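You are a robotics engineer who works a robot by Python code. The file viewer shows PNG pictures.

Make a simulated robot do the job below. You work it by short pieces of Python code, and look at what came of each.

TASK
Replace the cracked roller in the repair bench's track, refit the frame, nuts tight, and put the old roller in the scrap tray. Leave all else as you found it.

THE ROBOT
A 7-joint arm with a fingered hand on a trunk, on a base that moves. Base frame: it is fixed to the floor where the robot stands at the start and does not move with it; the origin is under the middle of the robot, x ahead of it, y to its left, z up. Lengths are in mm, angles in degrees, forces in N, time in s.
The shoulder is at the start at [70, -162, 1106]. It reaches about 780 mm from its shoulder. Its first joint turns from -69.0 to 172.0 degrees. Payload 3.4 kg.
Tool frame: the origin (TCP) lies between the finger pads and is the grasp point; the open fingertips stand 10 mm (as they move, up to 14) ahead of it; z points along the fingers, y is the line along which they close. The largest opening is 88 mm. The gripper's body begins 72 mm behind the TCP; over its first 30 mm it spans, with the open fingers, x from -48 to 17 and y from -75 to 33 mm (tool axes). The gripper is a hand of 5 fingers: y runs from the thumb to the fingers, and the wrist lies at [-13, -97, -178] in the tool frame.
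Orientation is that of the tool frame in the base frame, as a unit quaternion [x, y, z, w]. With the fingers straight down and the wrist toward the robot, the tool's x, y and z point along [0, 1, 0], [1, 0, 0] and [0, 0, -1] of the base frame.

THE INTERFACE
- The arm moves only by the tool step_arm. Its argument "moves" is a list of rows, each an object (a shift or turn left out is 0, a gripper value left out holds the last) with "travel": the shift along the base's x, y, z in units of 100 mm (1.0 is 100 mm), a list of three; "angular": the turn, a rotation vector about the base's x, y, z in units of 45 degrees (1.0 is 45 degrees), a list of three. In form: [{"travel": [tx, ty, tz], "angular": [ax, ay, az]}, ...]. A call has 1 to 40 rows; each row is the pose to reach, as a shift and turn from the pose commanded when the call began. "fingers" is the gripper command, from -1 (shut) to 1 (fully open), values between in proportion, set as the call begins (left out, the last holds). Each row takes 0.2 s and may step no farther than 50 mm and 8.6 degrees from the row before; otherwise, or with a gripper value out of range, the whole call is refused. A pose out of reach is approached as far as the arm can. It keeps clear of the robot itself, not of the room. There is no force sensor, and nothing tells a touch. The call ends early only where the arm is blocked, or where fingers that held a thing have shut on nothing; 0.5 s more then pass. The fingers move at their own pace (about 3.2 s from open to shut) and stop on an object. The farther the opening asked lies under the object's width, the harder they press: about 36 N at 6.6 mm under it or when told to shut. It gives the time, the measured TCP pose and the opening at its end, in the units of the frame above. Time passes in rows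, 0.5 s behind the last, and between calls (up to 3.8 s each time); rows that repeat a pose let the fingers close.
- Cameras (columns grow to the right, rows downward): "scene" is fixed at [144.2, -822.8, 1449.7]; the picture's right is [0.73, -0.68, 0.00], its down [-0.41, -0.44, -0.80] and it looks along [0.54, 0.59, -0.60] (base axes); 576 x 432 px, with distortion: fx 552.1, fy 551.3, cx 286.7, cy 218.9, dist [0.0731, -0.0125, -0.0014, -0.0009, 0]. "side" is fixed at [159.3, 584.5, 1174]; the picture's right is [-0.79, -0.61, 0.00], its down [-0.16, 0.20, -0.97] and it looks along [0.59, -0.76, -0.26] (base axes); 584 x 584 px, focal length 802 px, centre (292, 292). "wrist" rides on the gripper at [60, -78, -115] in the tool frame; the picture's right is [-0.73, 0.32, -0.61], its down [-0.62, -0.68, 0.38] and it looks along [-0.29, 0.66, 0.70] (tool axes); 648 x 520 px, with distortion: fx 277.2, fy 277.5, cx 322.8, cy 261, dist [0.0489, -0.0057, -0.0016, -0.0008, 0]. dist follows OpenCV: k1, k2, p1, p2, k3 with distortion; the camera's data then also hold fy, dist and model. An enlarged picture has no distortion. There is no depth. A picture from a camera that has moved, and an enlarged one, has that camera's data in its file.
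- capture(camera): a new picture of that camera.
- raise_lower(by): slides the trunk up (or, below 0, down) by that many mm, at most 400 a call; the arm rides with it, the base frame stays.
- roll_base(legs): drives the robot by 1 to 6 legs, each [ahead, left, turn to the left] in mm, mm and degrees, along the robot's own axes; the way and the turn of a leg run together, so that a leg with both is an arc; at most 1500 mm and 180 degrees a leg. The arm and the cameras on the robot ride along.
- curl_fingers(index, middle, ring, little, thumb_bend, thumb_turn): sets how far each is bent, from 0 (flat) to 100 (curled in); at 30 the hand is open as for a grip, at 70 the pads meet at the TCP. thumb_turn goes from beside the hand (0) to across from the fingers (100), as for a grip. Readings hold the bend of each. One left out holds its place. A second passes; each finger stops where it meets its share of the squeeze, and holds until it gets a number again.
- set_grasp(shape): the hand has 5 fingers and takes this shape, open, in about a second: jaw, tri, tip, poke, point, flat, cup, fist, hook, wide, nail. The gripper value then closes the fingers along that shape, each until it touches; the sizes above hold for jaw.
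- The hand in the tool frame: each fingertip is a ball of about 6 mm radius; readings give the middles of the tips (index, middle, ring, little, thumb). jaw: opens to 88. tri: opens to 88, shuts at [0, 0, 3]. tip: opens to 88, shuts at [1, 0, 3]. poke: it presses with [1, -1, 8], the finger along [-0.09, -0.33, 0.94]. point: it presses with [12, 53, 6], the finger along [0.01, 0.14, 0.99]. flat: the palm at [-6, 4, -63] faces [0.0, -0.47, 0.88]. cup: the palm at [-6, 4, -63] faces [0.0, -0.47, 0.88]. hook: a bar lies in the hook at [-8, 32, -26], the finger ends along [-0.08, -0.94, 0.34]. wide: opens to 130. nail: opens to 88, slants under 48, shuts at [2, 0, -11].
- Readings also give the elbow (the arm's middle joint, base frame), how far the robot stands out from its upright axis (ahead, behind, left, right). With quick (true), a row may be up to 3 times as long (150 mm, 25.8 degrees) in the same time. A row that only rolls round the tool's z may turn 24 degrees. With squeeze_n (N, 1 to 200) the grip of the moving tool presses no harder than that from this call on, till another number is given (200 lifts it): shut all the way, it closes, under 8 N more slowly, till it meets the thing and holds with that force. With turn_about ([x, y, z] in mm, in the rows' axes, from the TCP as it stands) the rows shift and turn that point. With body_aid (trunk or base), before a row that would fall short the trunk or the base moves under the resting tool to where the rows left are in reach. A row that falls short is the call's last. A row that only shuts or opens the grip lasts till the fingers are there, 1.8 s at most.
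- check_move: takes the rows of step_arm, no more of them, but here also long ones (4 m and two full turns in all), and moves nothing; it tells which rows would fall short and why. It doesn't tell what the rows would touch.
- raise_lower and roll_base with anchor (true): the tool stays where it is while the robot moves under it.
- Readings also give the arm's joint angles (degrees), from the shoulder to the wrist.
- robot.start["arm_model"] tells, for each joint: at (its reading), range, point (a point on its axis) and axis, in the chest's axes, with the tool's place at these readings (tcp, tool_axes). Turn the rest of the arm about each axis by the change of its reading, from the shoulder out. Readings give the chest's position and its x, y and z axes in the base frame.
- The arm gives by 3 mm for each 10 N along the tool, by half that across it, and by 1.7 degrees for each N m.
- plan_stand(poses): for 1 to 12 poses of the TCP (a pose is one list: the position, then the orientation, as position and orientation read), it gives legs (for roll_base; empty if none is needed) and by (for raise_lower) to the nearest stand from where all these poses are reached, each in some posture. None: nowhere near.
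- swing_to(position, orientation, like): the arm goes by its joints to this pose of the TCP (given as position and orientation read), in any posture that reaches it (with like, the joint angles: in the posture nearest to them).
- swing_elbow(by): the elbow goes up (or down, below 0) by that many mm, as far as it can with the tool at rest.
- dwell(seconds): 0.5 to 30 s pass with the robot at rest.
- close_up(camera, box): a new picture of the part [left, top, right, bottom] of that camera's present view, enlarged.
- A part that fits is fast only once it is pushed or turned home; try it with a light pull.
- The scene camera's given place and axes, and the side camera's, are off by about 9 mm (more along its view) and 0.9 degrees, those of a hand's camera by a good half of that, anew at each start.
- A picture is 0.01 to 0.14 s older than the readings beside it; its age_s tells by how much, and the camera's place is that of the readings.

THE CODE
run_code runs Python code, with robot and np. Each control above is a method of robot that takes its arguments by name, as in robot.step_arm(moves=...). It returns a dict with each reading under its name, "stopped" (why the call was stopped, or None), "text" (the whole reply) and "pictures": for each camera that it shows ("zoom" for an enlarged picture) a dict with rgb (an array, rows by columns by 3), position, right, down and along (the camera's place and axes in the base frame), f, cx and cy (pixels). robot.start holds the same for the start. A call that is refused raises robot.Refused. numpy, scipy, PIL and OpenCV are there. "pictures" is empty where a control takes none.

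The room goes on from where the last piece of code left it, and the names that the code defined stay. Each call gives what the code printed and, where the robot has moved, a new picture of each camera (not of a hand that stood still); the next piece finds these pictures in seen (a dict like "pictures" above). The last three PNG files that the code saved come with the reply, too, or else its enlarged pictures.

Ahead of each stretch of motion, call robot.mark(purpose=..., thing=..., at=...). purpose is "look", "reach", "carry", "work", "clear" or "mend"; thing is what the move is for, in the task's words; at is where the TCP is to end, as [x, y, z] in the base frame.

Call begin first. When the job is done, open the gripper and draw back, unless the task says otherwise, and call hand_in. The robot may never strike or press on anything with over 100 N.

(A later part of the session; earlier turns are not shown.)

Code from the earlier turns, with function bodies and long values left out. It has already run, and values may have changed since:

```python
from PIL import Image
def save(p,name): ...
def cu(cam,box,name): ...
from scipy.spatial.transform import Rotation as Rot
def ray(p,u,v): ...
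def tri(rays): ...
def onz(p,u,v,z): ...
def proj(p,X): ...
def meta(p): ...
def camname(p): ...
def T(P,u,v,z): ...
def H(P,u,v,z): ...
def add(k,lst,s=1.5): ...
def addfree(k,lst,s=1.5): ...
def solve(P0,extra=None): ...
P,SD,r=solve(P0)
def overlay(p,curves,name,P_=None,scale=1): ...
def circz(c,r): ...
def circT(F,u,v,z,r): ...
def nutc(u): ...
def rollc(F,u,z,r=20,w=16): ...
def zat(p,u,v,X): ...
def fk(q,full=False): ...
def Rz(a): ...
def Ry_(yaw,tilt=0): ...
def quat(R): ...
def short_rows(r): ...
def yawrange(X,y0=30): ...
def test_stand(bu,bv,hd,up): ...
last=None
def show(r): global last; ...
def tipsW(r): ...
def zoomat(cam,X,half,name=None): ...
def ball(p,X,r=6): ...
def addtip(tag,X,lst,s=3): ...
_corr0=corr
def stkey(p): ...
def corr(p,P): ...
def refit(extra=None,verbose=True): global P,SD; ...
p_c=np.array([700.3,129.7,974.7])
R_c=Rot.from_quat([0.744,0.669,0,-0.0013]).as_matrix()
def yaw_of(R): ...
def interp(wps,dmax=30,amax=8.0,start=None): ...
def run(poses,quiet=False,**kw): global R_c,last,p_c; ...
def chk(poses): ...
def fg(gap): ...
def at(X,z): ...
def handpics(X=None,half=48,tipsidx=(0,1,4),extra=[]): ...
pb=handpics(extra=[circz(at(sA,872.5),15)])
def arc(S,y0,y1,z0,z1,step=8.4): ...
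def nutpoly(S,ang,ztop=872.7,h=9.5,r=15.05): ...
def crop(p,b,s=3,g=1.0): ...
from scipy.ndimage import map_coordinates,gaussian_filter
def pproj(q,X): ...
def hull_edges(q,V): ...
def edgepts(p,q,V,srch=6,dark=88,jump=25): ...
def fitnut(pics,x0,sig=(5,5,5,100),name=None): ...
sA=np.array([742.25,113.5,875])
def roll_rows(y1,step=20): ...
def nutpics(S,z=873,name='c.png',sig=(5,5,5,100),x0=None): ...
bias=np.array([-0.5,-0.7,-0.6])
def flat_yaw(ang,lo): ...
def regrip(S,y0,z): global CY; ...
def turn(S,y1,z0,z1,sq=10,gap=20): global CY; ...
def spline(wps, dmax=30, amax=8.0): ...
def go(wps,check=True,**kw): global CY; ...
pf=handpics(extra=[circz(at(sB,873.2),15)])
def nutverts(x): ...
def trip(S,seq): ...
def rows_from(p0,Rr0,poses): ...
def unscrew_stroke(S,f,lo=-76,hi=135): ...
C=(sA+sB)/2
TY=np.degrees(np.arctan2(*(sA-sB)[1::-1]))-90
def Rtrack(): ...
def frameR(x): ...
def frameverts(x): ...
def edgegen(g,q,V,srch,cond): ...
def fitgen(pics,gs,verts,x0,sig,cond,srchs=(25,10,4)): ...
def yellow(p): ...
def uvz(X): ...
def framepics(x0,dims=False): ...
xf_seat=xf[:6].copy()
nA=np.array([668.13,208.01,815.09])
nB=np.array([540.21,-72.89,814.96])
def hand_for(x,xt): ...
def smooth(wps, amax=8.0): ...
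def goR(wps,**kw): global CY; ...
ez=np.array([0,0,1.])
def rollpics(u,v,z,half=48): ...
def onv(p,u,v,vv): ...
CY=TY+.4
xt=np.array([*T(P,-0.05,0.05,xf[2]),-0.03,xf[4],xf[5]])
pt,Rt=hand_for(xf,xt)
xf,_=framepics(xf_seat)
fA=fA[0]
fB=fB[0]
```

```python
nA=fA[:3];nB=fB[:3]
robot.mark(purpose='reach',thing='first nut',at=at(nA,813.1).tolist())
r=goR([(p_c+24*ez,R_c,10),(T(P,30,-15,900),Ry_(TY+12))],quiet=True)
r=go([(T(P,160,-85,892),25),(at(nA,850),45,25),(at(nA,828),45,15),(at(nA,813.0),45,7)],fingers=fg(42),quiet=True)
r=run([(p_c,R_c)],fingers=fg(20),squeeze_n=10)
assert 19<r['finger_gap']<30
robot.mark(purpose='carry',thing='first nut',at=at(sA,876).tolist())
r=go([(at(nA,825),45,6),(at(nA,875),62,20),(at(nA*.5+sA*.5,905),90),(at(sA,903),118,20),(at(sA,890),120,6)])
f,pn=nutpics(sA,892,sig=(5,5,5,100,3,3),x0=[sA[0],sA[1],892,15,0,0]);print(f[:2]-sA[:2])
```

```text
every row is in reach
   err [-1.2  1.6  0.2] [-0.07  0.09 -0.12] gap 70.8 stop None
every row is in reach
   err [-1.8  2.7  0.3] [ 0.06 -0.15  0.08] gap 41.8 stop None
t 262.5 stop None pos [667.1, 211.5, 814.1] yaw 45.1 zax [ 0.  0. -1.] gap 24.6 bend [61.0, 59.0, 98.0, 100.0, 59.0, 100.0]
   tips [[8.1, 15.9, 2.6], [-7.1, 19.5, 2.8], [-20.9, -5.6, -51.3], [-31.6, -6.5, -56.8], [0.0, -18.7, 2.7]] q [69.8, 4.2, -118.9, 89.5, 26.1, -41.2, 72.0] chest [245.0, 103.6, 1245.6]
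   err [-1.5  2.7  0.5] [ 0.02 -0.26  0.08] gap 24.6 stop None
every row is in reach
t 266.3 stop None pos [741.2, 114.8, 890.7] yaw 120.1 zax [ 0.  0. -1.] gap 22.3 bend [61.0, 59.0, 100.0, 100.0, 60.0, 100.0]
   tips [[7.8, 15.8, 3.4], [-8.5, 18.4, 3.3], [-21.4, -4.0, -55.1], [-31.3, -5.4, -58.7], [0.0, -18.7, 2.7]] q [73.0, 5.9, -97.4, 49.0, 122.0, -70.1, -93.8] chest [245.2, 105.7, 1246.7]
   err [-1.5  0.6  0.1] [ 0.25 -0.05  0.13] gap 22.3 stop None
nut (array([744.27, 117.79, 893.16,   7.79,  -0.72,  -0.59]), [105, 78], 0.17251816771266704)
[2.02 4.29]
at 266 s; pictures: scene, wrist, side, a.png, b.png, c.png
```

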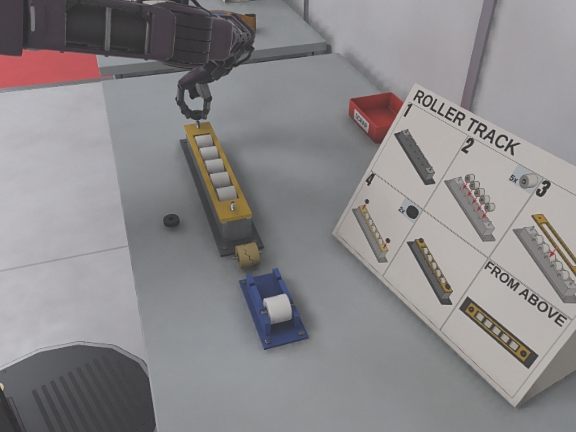

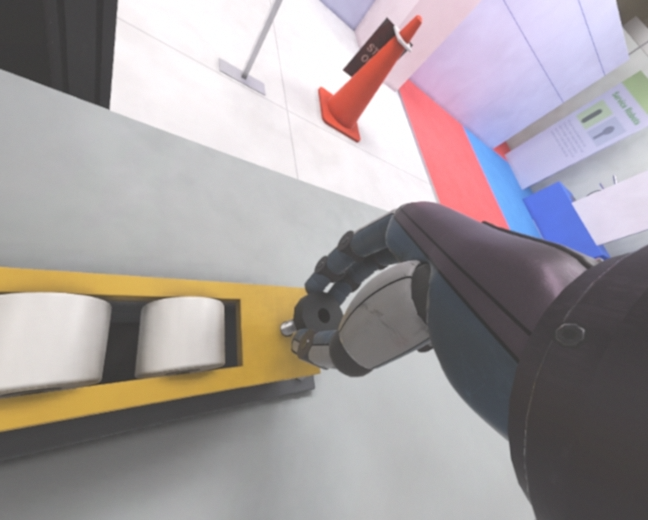

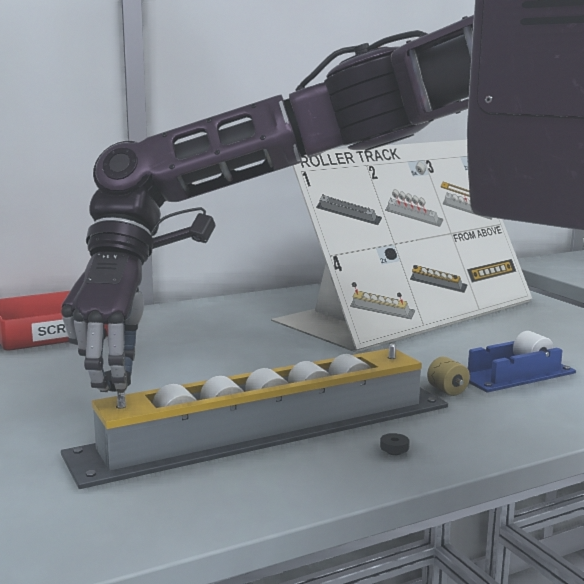

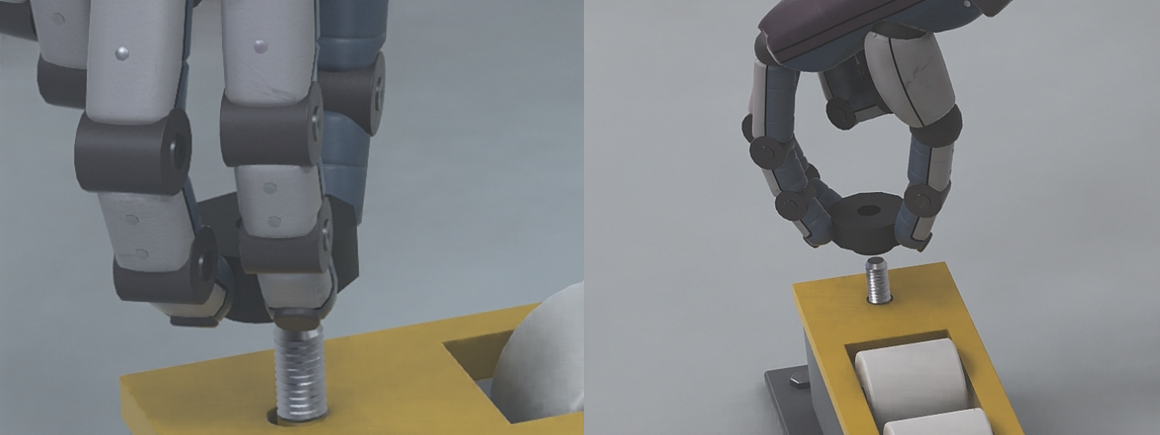

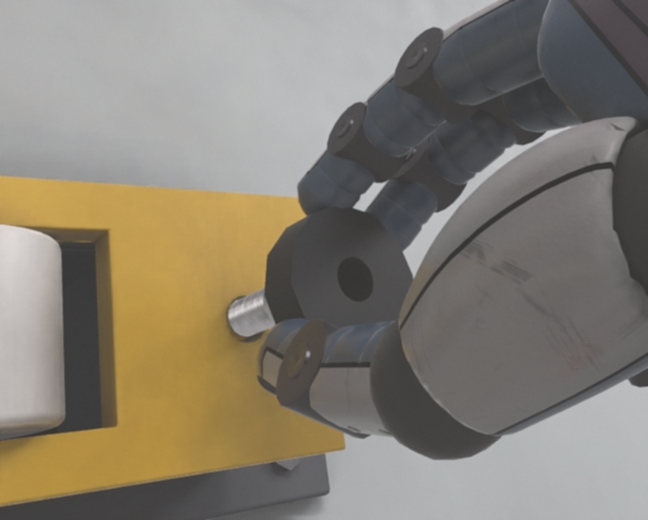

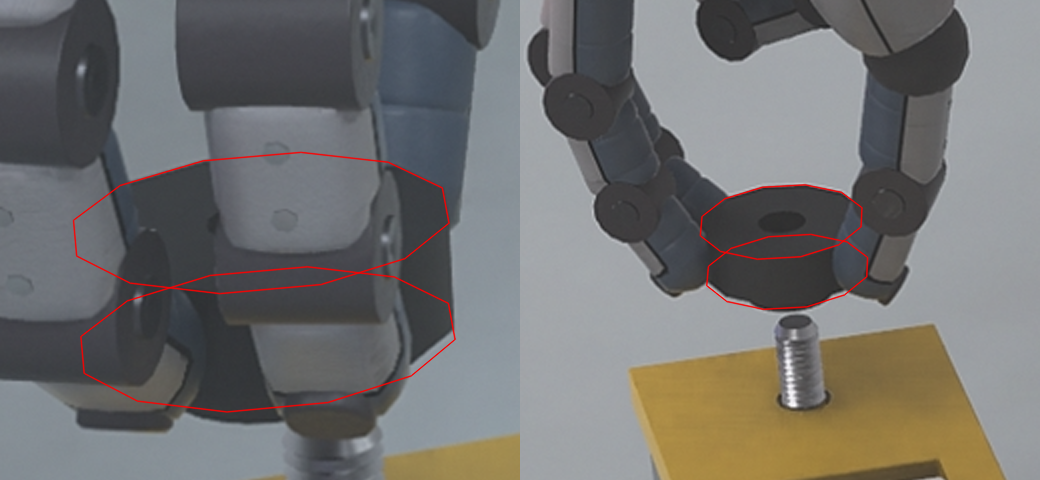

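```python
def wtool(p,u,v,z=-2.5):
    o=np.array([60.9,-79.2,-115]);Rr=np.array([-0.7262,0.3217,-0.6074]);Al=np.array([-0.2915,0.656,0.6962]);Dn=np.cross(Al,Rr)
    q=dict(p);q.update(position=o,right=Rr,down=Dn,along=Al);q=_corr0(q,P);return onz(q,u,v,z)
wz=zoomat('wrist',last['position'],110);print('nut in tool',wtool(wz,355,279),'stud in tool earlier',wtool(pf[2],336,261,-3.8),wtool(pb[2],334,264,-3.2))
d=np.array([*(sA[:2]-f[:2]),-2.3])
r=run(interp([(p_c+d,R_c,2.5)]),quiet=True)
f,pn=nutpics(sA,891,sig=(5,5,5,100,3,3),x0=[sA[0],sA[1],890.9,8,0,0]);print(f[:2]-sA[:2])
```

```text
nut in tool [-3.53 -0.74 -2.5 ] stud in tool earlier [-0.11 -1.4  -3.8 ] [ 0.44 -0.25 -3.2 ]
   err [-0.7 -0.3  0.5] [ 0.25 -0.05  0.02] gap 22.3 stop None
nut (array([743.84, 112.93, 891.08,  16.08,  -0.64,   0.  ]), [104, 79], 0.3567444107575284)
[ 1.59 -0.57]
at 267 s; pictures: scene, wrist, side, a.png, b.png, c.png
```

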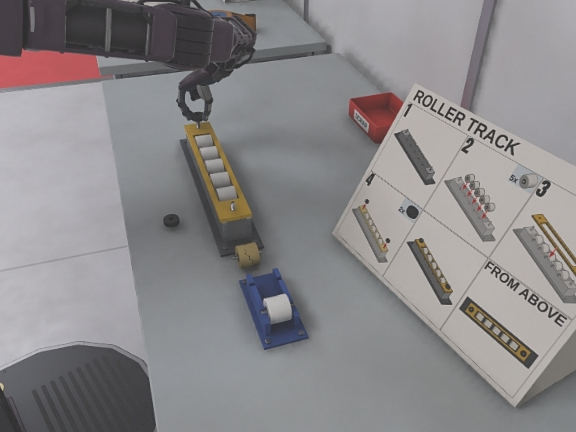

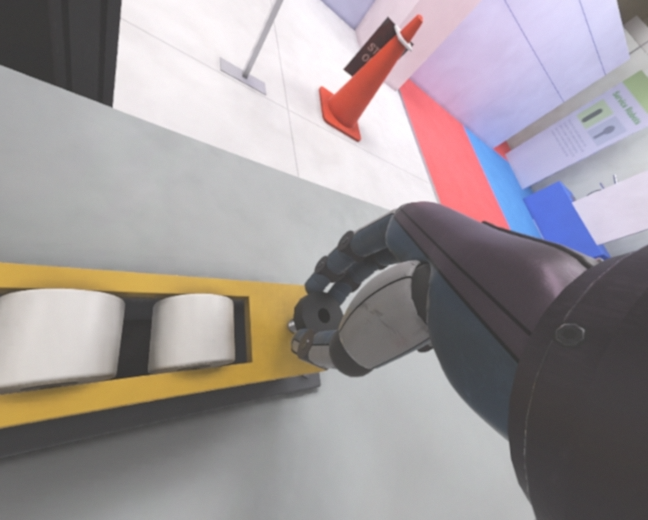

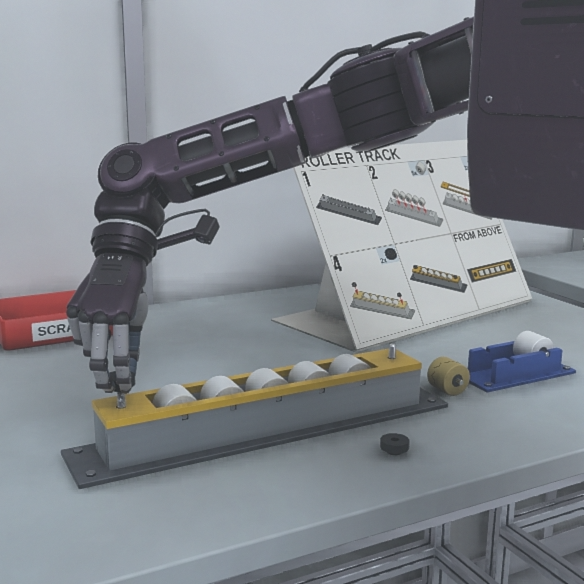

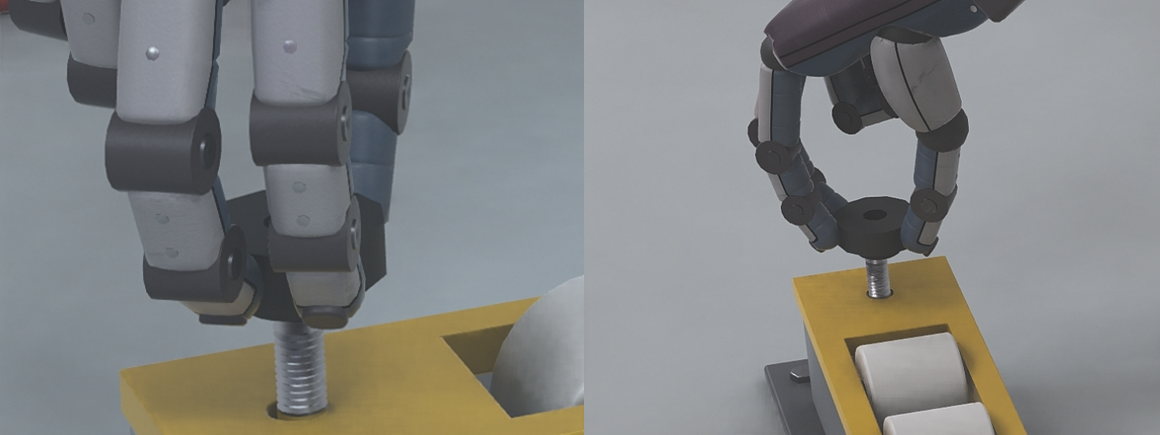

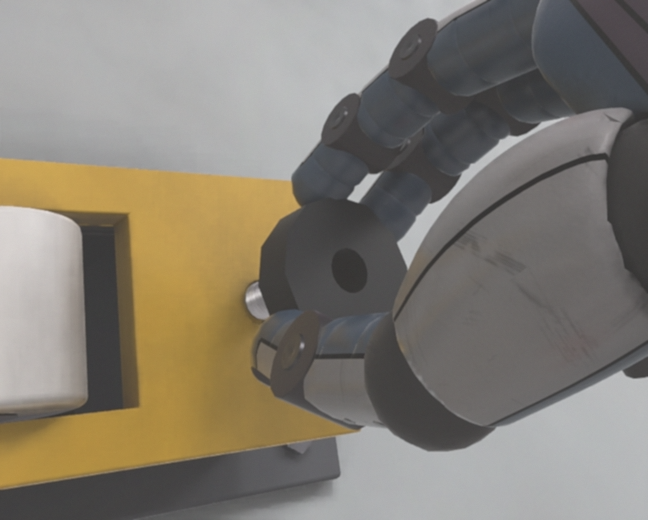

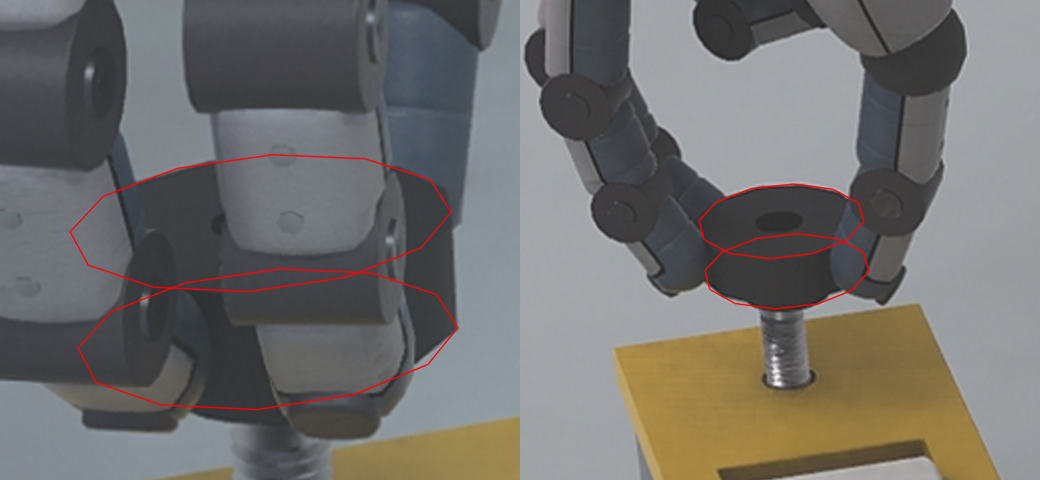

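```python
def greymax(p): return gaussian_filter(np.array(p['rgb']).astype(float).max(2),.7)
def fitnut2(pics,x0,sig,name='c.png',srchs=(8,4,2.5),cond=lambda lo,hi:lo<80 and hi>105):
    x,n,e=fitgen(pics,[greymax(p) for p in pics],nutverts,x0,sig,cond,srchs)
    ims=[]
    for p in pics:
        q=corr(p,P);V=nutverts(x);s=3 if camname(p)=='side' else 6 if camname(p)=='scene' else 3
        Rn=Rot.from_rotvec(np.radians([x[4],x[5],0])).as_matrix() if len(x)>4 else np.eye(3)
        pp=dict(p);pp['rgb']=255*(np.array(p['rgb'])/255.)**.65
        im=overlay(pp,[V[list(range(12))+[0]],V[list(range(12,24))+[12]],V[list(range(24,48))+[24]],V[:12].mean(0)+circz([0,0,0],4.25)@Rn.T],None,scale=s);c=(pproj(q,V.mean(0))[0]*s).astype(int)
        im=np.pad(im,((320,320),(320,320),(0,0)));ims.append(im[c[1]+20:c[1]+560,c[0]:c[0]+640])
    Image.fromarray(np.hstack(ims)).save(name)
    print('nut2',x,n,round(e,2),'hub',nutverts(x)[24:].mean(0));return x
for a0 in (8,14):
    f=fitnut2(pn,[sA[0],sA[1],891,a0,0,0],[5,5,5,5,10,10],name='c%d.png'%a0)
print(sA)
```

```text
nut2 [743.73 113.02 891.18  14.48  -1.27   0.46] [53, 47] 0.41 hub [743.66 112.82 877.19]
nut2 [743.64 113.07 891.27  12.77  -1.57   0.75] [54, 47] 0.43 hub [743.52 112.83 877.27]
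[742.25 113.5  875.  ]
at 267 s; pictures: c8.png, c14.png
```

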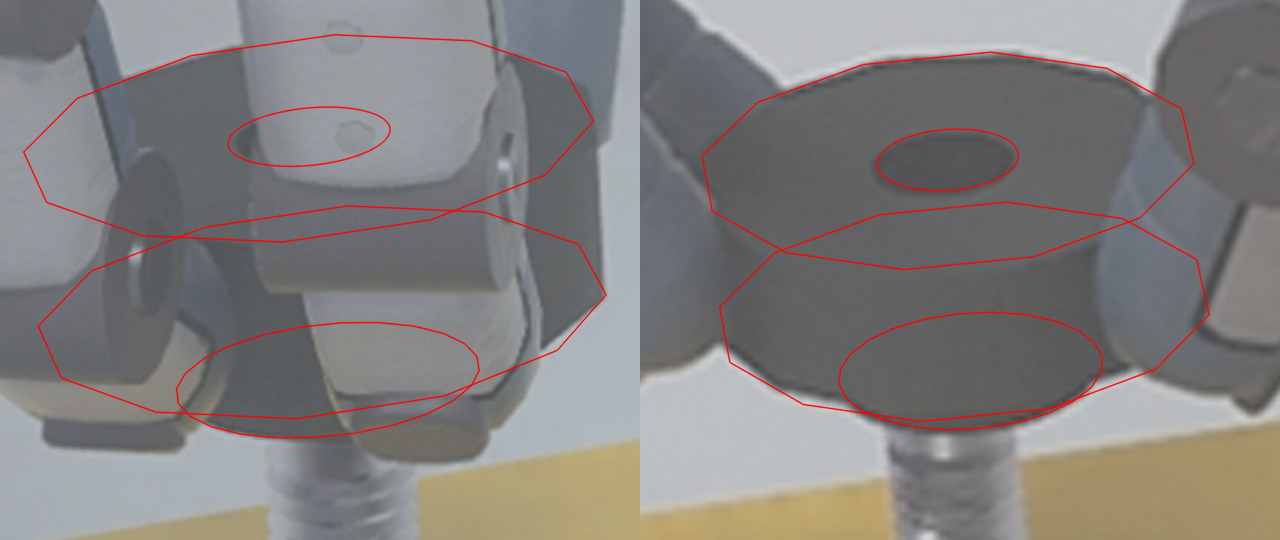

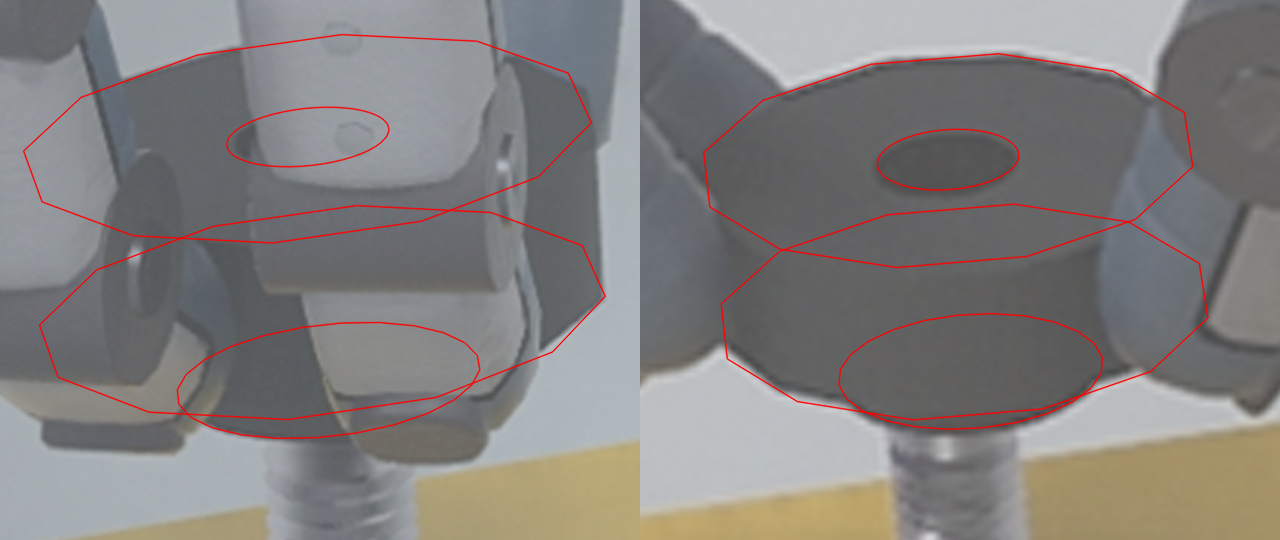

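```python
def nutlook(x0,sig=(5,5,5,5,3,3)):
    a=zoomat('side',x0[:3],48);b=zoomat('scene',x0[:3],48)
    Image.fromarray(np.hstack([a['rgb'][70:505],b['rgb']]).astype(np.uint8)).save('a.png')
    global wz
    wz=zoomat('wrist',last['position'],110,'b.png')
    return fitnut2([a,b],x0,sig,srchs=(12,5,2.5))
d=np.array([-1.3,.65,-1.0])
r=run([(p_c+d,R_c)],quiet=True)
f=nutlook(f+[*d,0,0,0]);print(nutverts(f)[24:].mean(0)-sA)
```

```text
err [-0.3  0.   0.7] [0.11 0.03 0.13] gap 22.3 stop None
nut2 [741.71 113.49 889.59  12.8   -1.13   1.07] [50, 47] 0.41 hub [741.54 113.32 875.59]
[-0.71 -0.18  0.59]
at 268 s; pictures: scene, wrist, side, a.png, b.png, c.png
```

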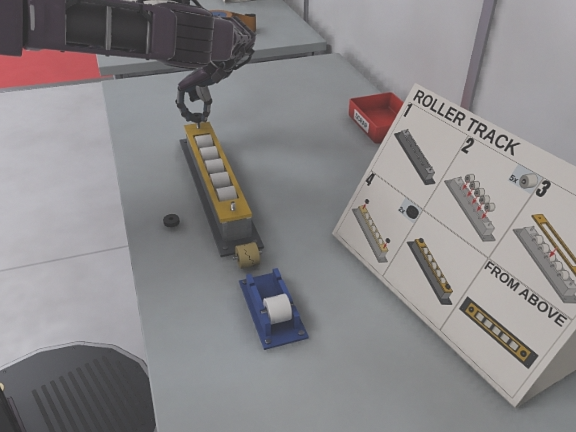

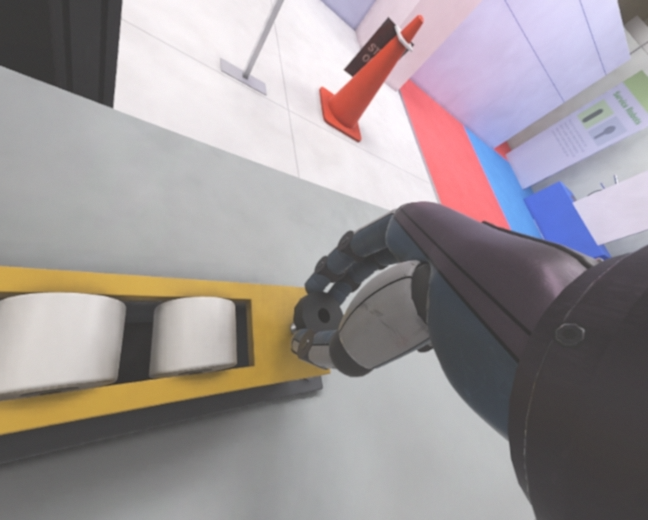

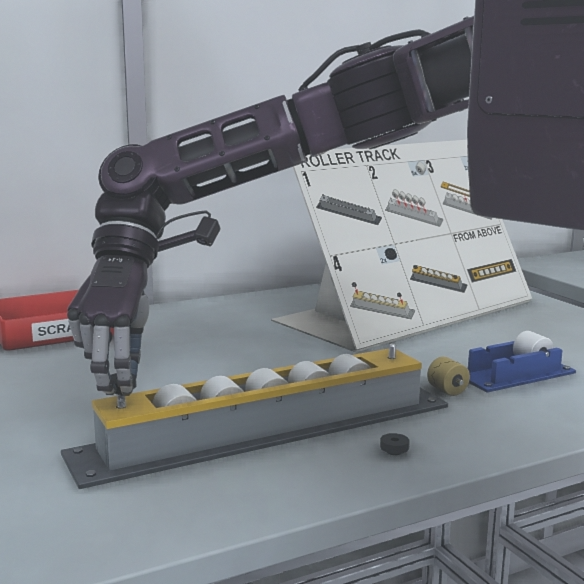

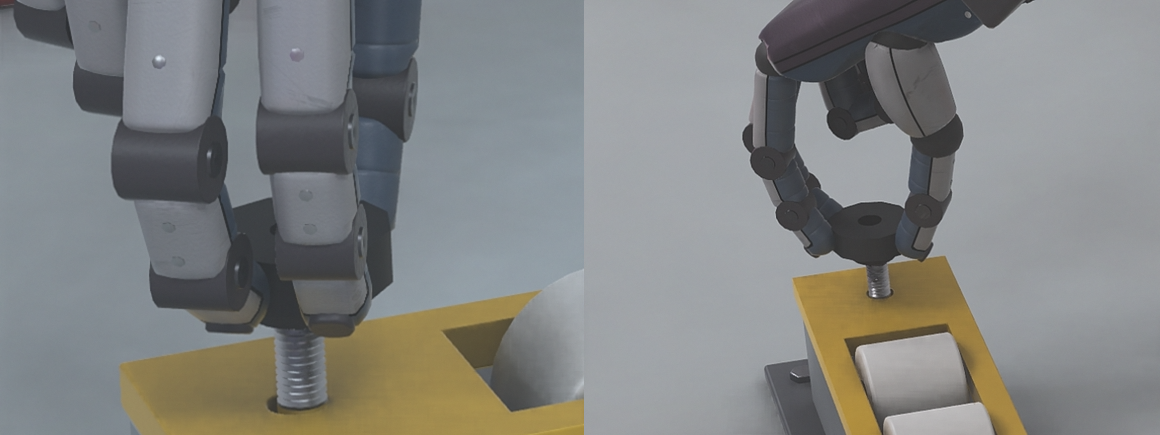

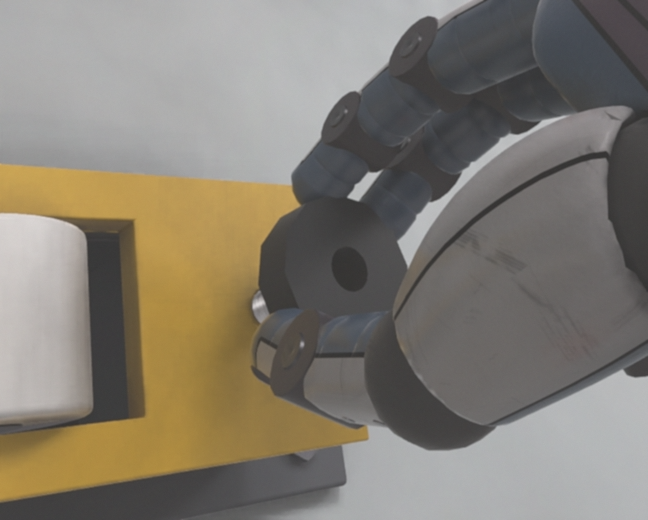

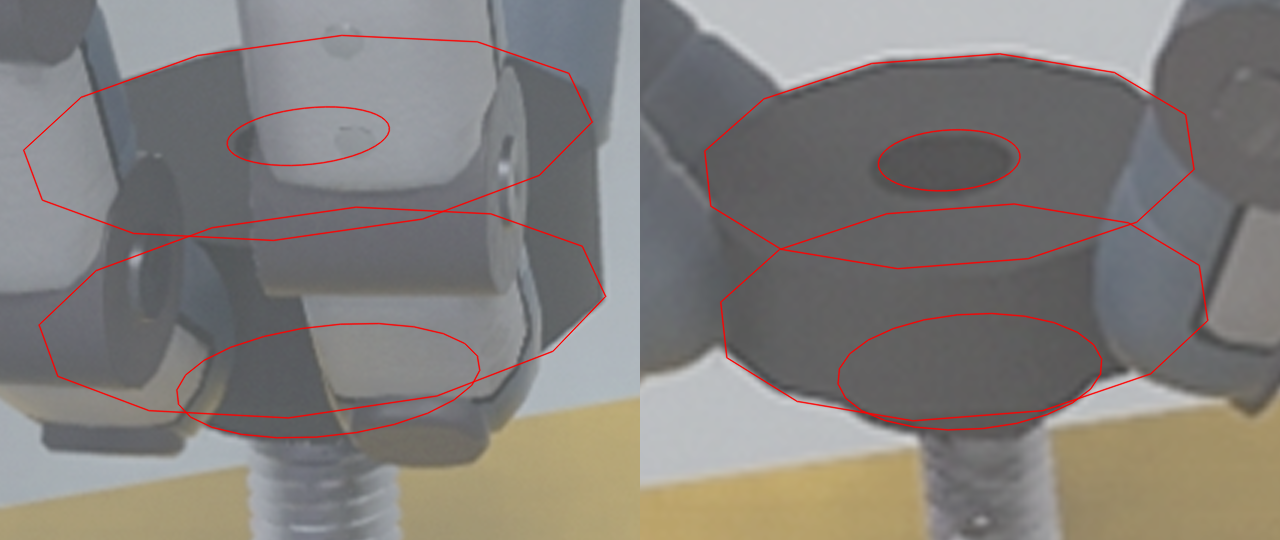

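```python
d=np.array([.7,.25,0])
r=run([(p_c+d,R_c),(p_c+d-1.5*ez,R_c),(p_c+d-3*ez,R_c)],quiet=True)
f=nutlook(f+[.7,.25,-3,0,0,0]);print(nutverts(f)[24:].mean(0)-sA)
```

```text
err [-0.2  0.8  0.5] [0.11 0.03 0.02] gap 23.7 stop None
nut2 [742.84 114.15 887.5   11.82  -1.75   1.89] [52, 46] 0.3 hub [742.54 113.87 873.51]
[ 0.29  0.37 -1.49]
at 269 s; pictures: scene, wrist, side, a.png, b.png, c.png
```

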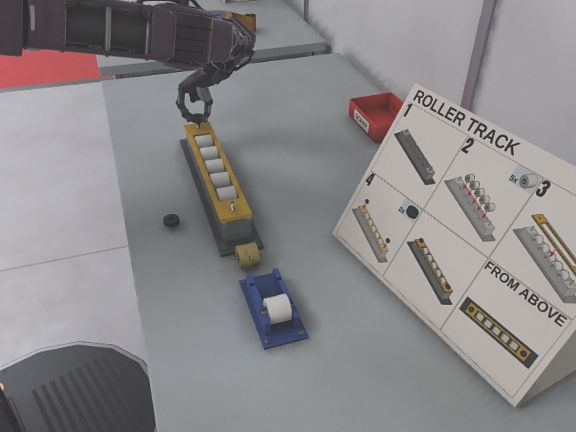

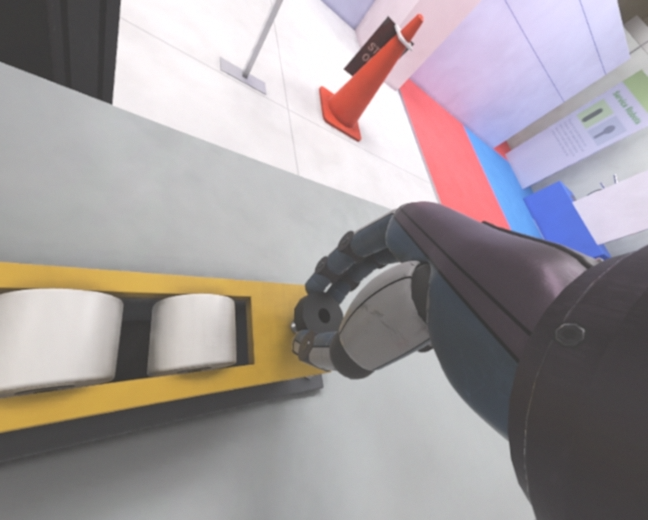

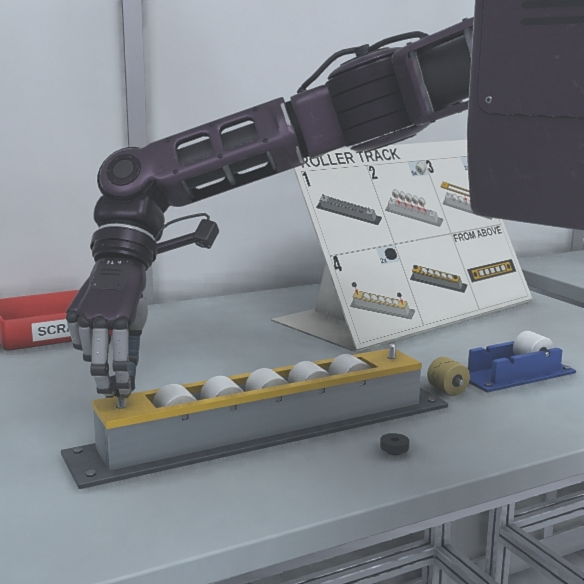

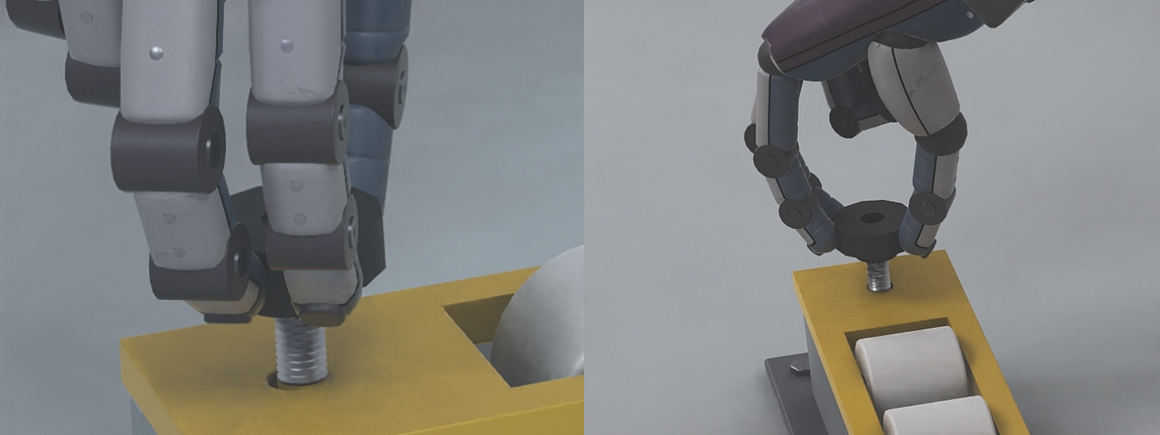

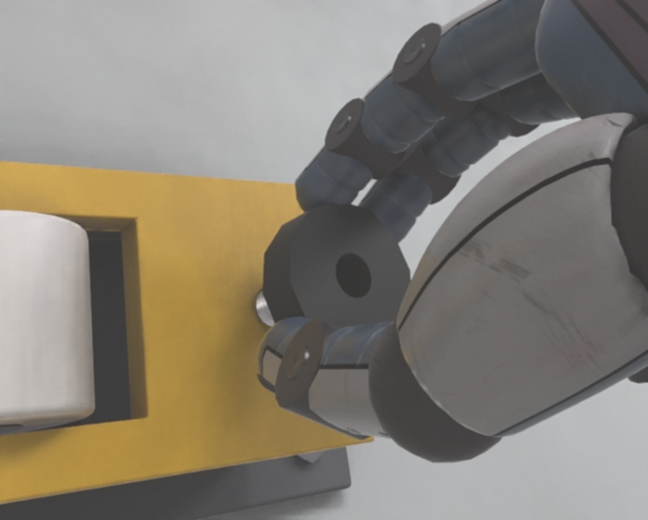

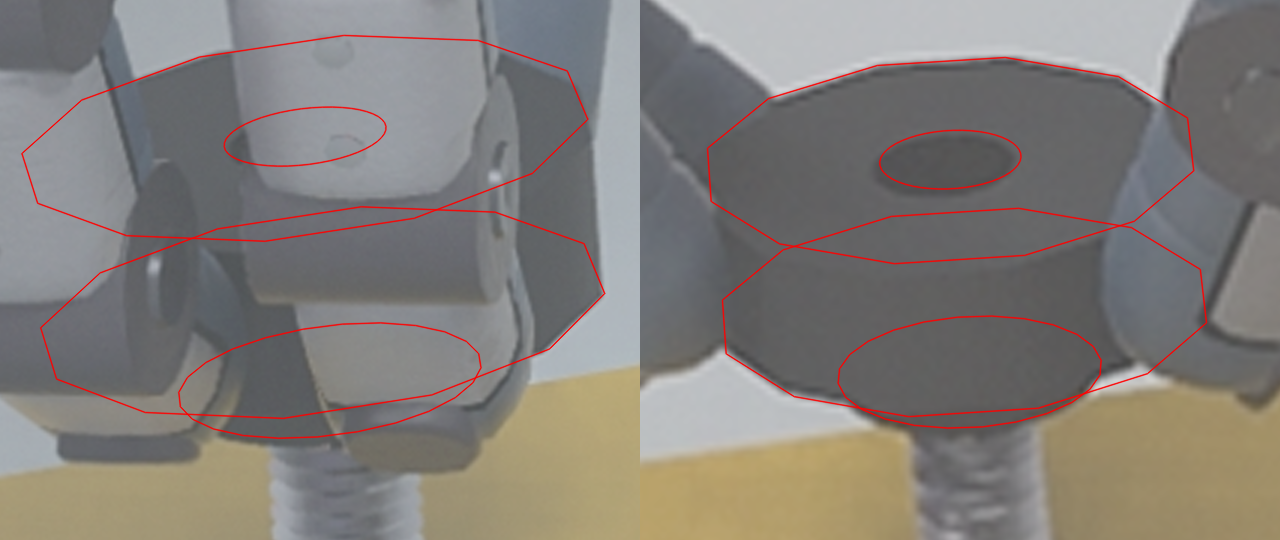

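```python
d=np.array([-.35,-.4,0])
r=run([(p_c+d,R_c),(p_c+d-1.2*ez,R_c)],quiet=True)
f=nutlook(f+[-.35,-.4,-1.2,0,0,0]);print(nutverts(f)[24:].mean(0)-sA)
```

```text
err [-1.5  0.8  0.6] [ 0.25 -0.05  0.02] gap 23.8 stop None
nut2 [741.5  113.86 886.31  11.68  -2.01   0.72] [47, 44] 0.28 hub [741.39 113.54 872.32]
[-0.86  0.04 -2.68]
at 270 s; pictures: scene, wrist, side, a.png, b.png, c.png
```

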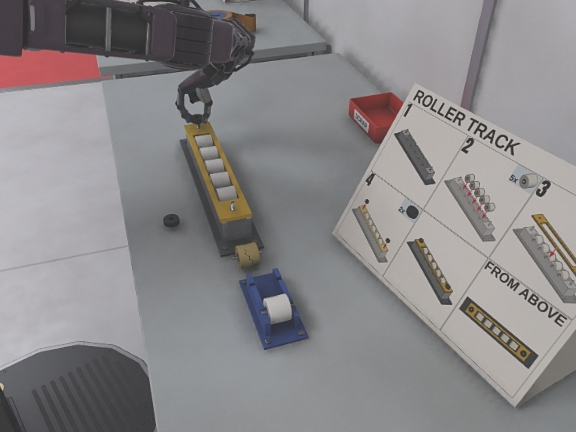

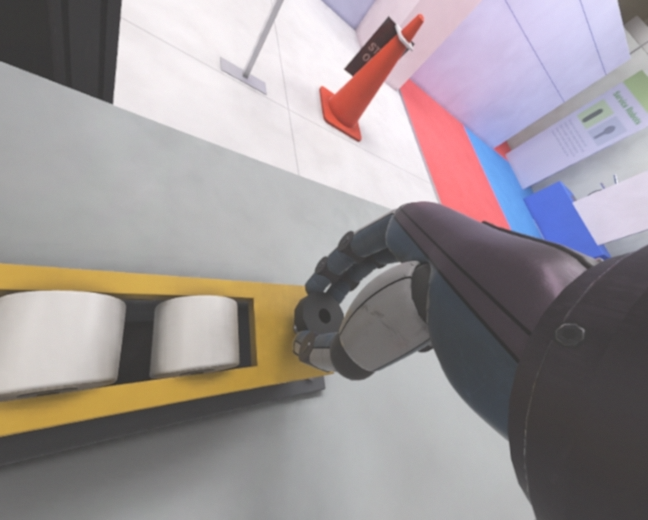

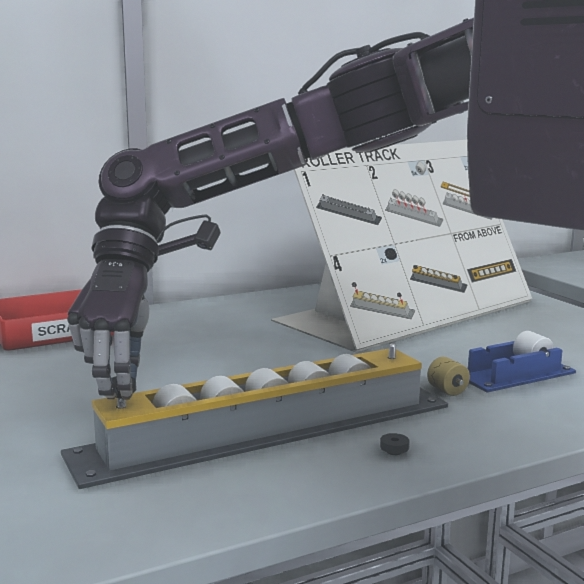

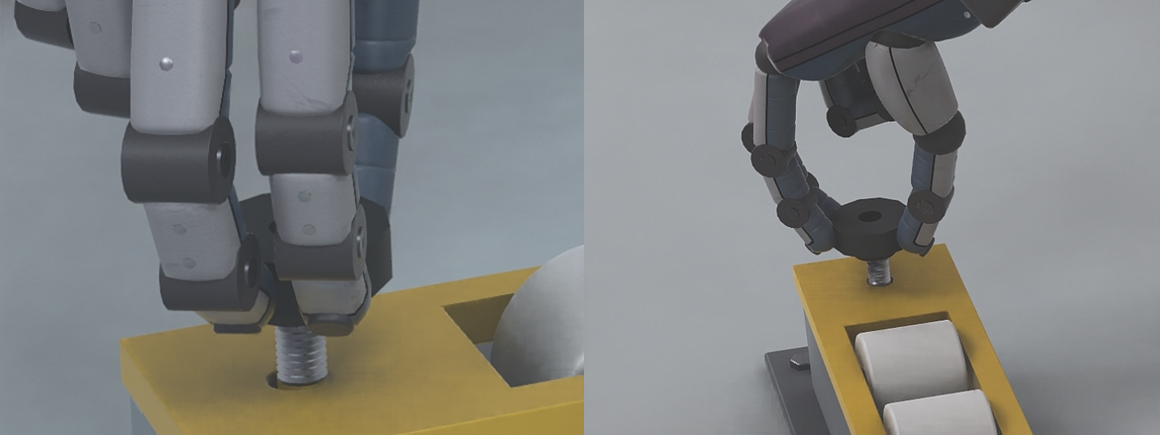

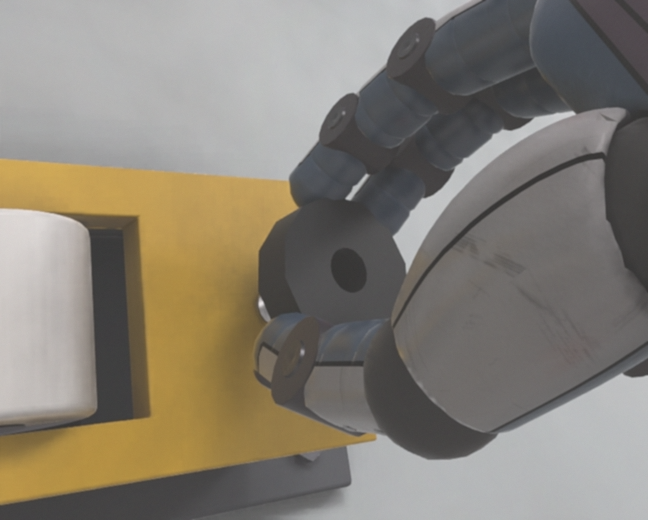

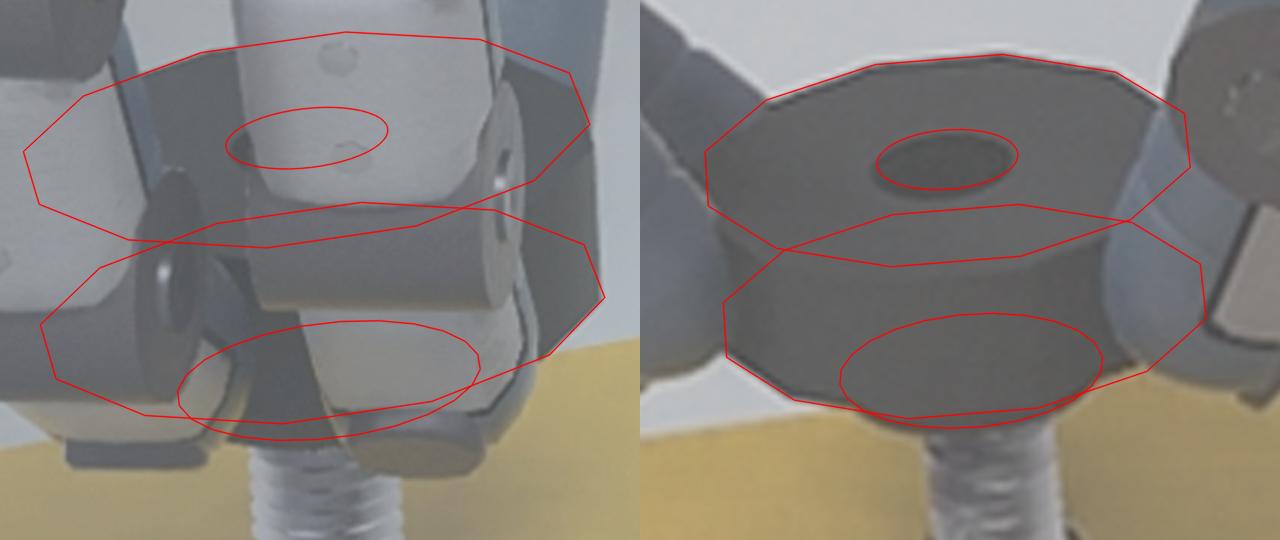

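```python
d=np.array([.45,0,-7.8])
r=run(interp([(p_c+[.45,0,-1.5],R_c,2),(p_c+d,R_c,2)]))
f=nutlook(f+[*d,0,0,0]);print(nutverts(f)[24:].mean(0)-sA)
print(yawrange(at(sA,875),100))
```

```text
t 271.0 stop None pos [739.0, 110.1, 875.5] yaw 120.0 zax [ 0.  0. -1.] gap 23.3 bend [62.0, 59.0, 100.0, 100.0, 59.0, 100.0]
   tips [[7.0, 15.1, 3.4], [-6.7, 17.6, 3.5], [-21.4, -4.0, -55.1], [-31.3, -5.4, -58.7], [-0.8, -17.8, 2.0]] q [71.9, 5.6, -99.1, 47.4, 123.2, -69.0, -96.0] chest [245.0, 105.5, 1246.6]
   err [-1.2 -0.3  0.2] [ 0.25 -0.05  0.02] gap 23.3 stop None
nut2 [742.68 113.19 878.51  11.26   0.25   2.12] [44, 31] 0.18 hub [742.35 113.23 864.51]
[  0.1   -0.27 -10.49]
[-80, 130]
at 271 s; pictures: scene, wrist, side, a.png, b.png, c.png
```

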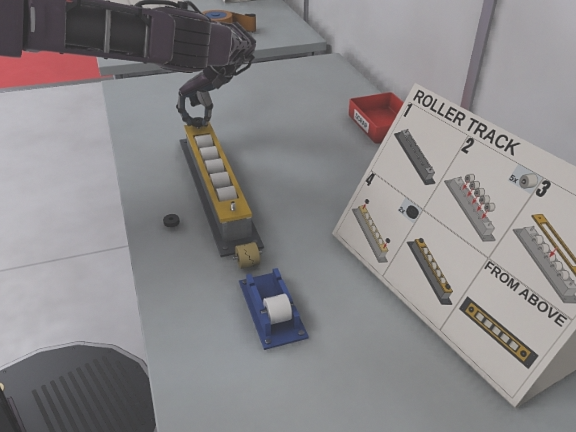

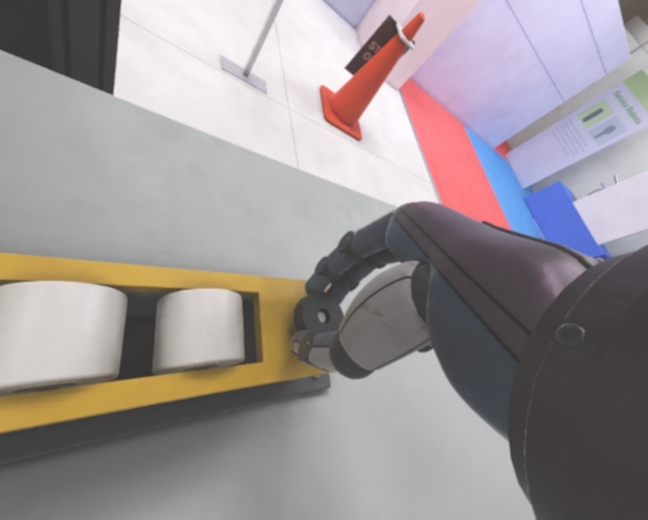

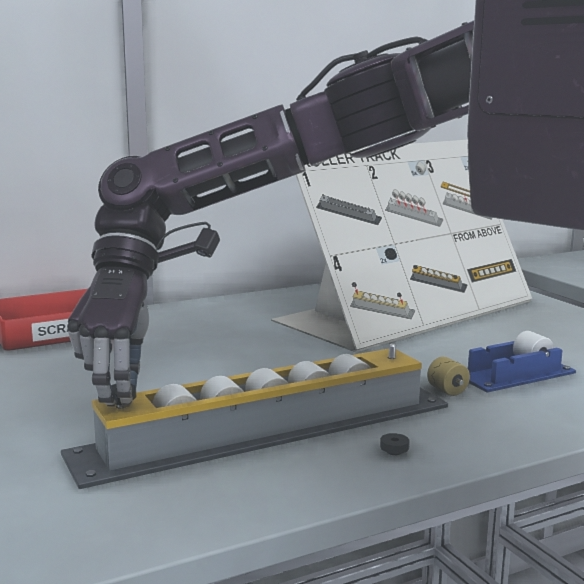

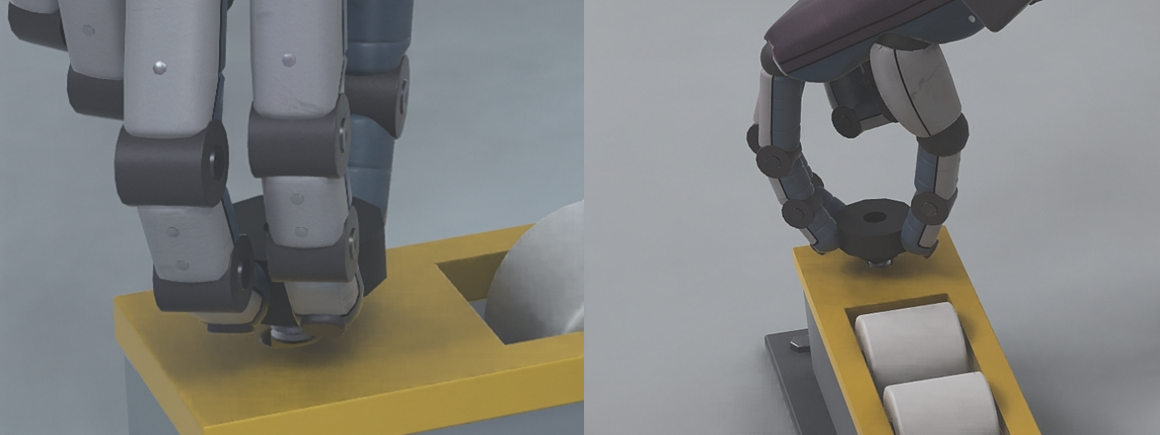

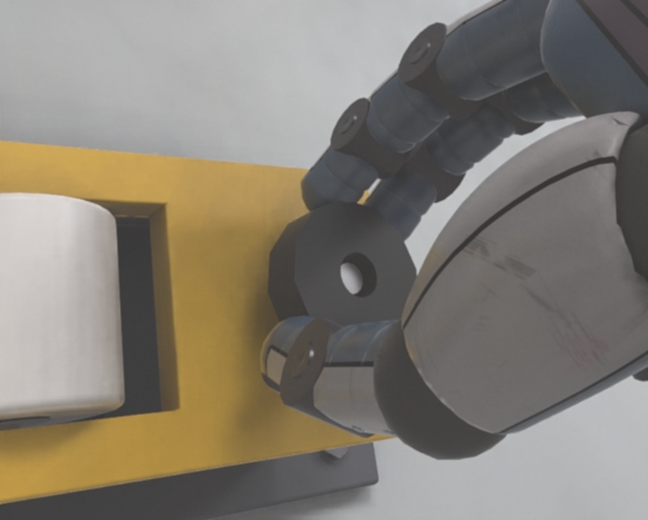

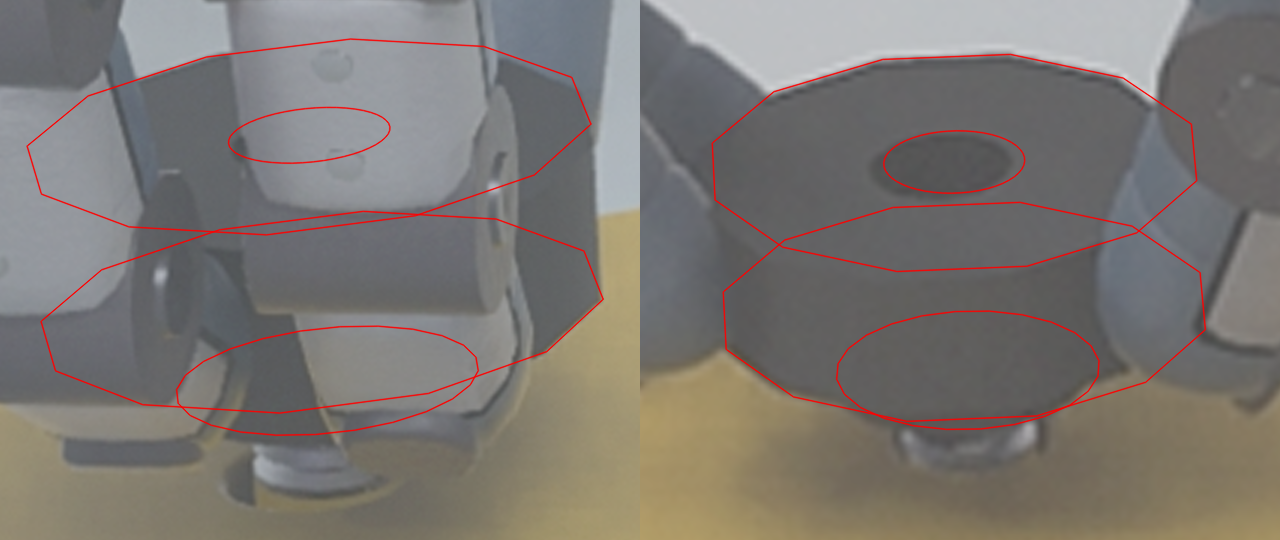

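```python
def arc_off(S,y1,dz0,dz1,off,step=8.4):
    y0=CY;n=int(np.ceil(abs(y1-y0)/step));mod=lambda y:at(S,0)-Ry_(y)@np.array([*off,0])-at(bias,0)
    res=p_c-mod(y0);z=p_c[2];res[2]=0;print('residual',res)
    return [(p_c+dz0*ez,R_c)]+[(at(mod(y0+(y1-y0)*i/n)+res*max(0,1-2*i/n),z+dz0+(dz1-dz0)*i/n),Ry_(y0+(y1-y0)*i/n)) for i in range(1,n+1)]
bias=np.array([-0.8,0.0,-0.3])
robot.mark(purpose='work',thing='first nut',at=at(sA,871.5).tolist())
ps=arc_off(sA,15,-0.9,-1.4,(-3.7,.4))
assert not short_rows(chk(ps))
r=run(ps);CY=15
f=nutlook(np.array([sA[0],sA[1],877.9,f[3]-105+120,0,0]),sig=(5,5,5,30,3,3))
```

```text
residual [ 0.18 -0.89  0.  ]
every row is in reach
t 274.4 stop None pos [741.0, 116.5, 875.3] yaw 15.1 zax [ 0.  0. -1.] gap 22.4 bend [62.0, 59.0, 100.0, 100.0, 60.0, 100.0]
   tips [[7.0, 15.1, 3.4], [-7.6, 18.8, 3.5], [-21.4, -4.0, -55.1], [-31.3, -5.4, -58.7], [-1.6, -17.6, 2.3]] q [71.0, 16.7, -104.7, 95.5, 30.5, -60.1, 79.4] chest [245.5, 103.6, 1246.5]
   err [-0.7 -0.5  1.4] [ 0.09 -0.07  0.11] gap 22.4 stop None
nut2 [745.87 112.44 877.98  24.54   2.86   6.28] [56, 14] 0.54 hub [744.89 112.89 864.04]
at 274 s; pictures: scene, wrist, side, a.png, b.png, c.png
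```

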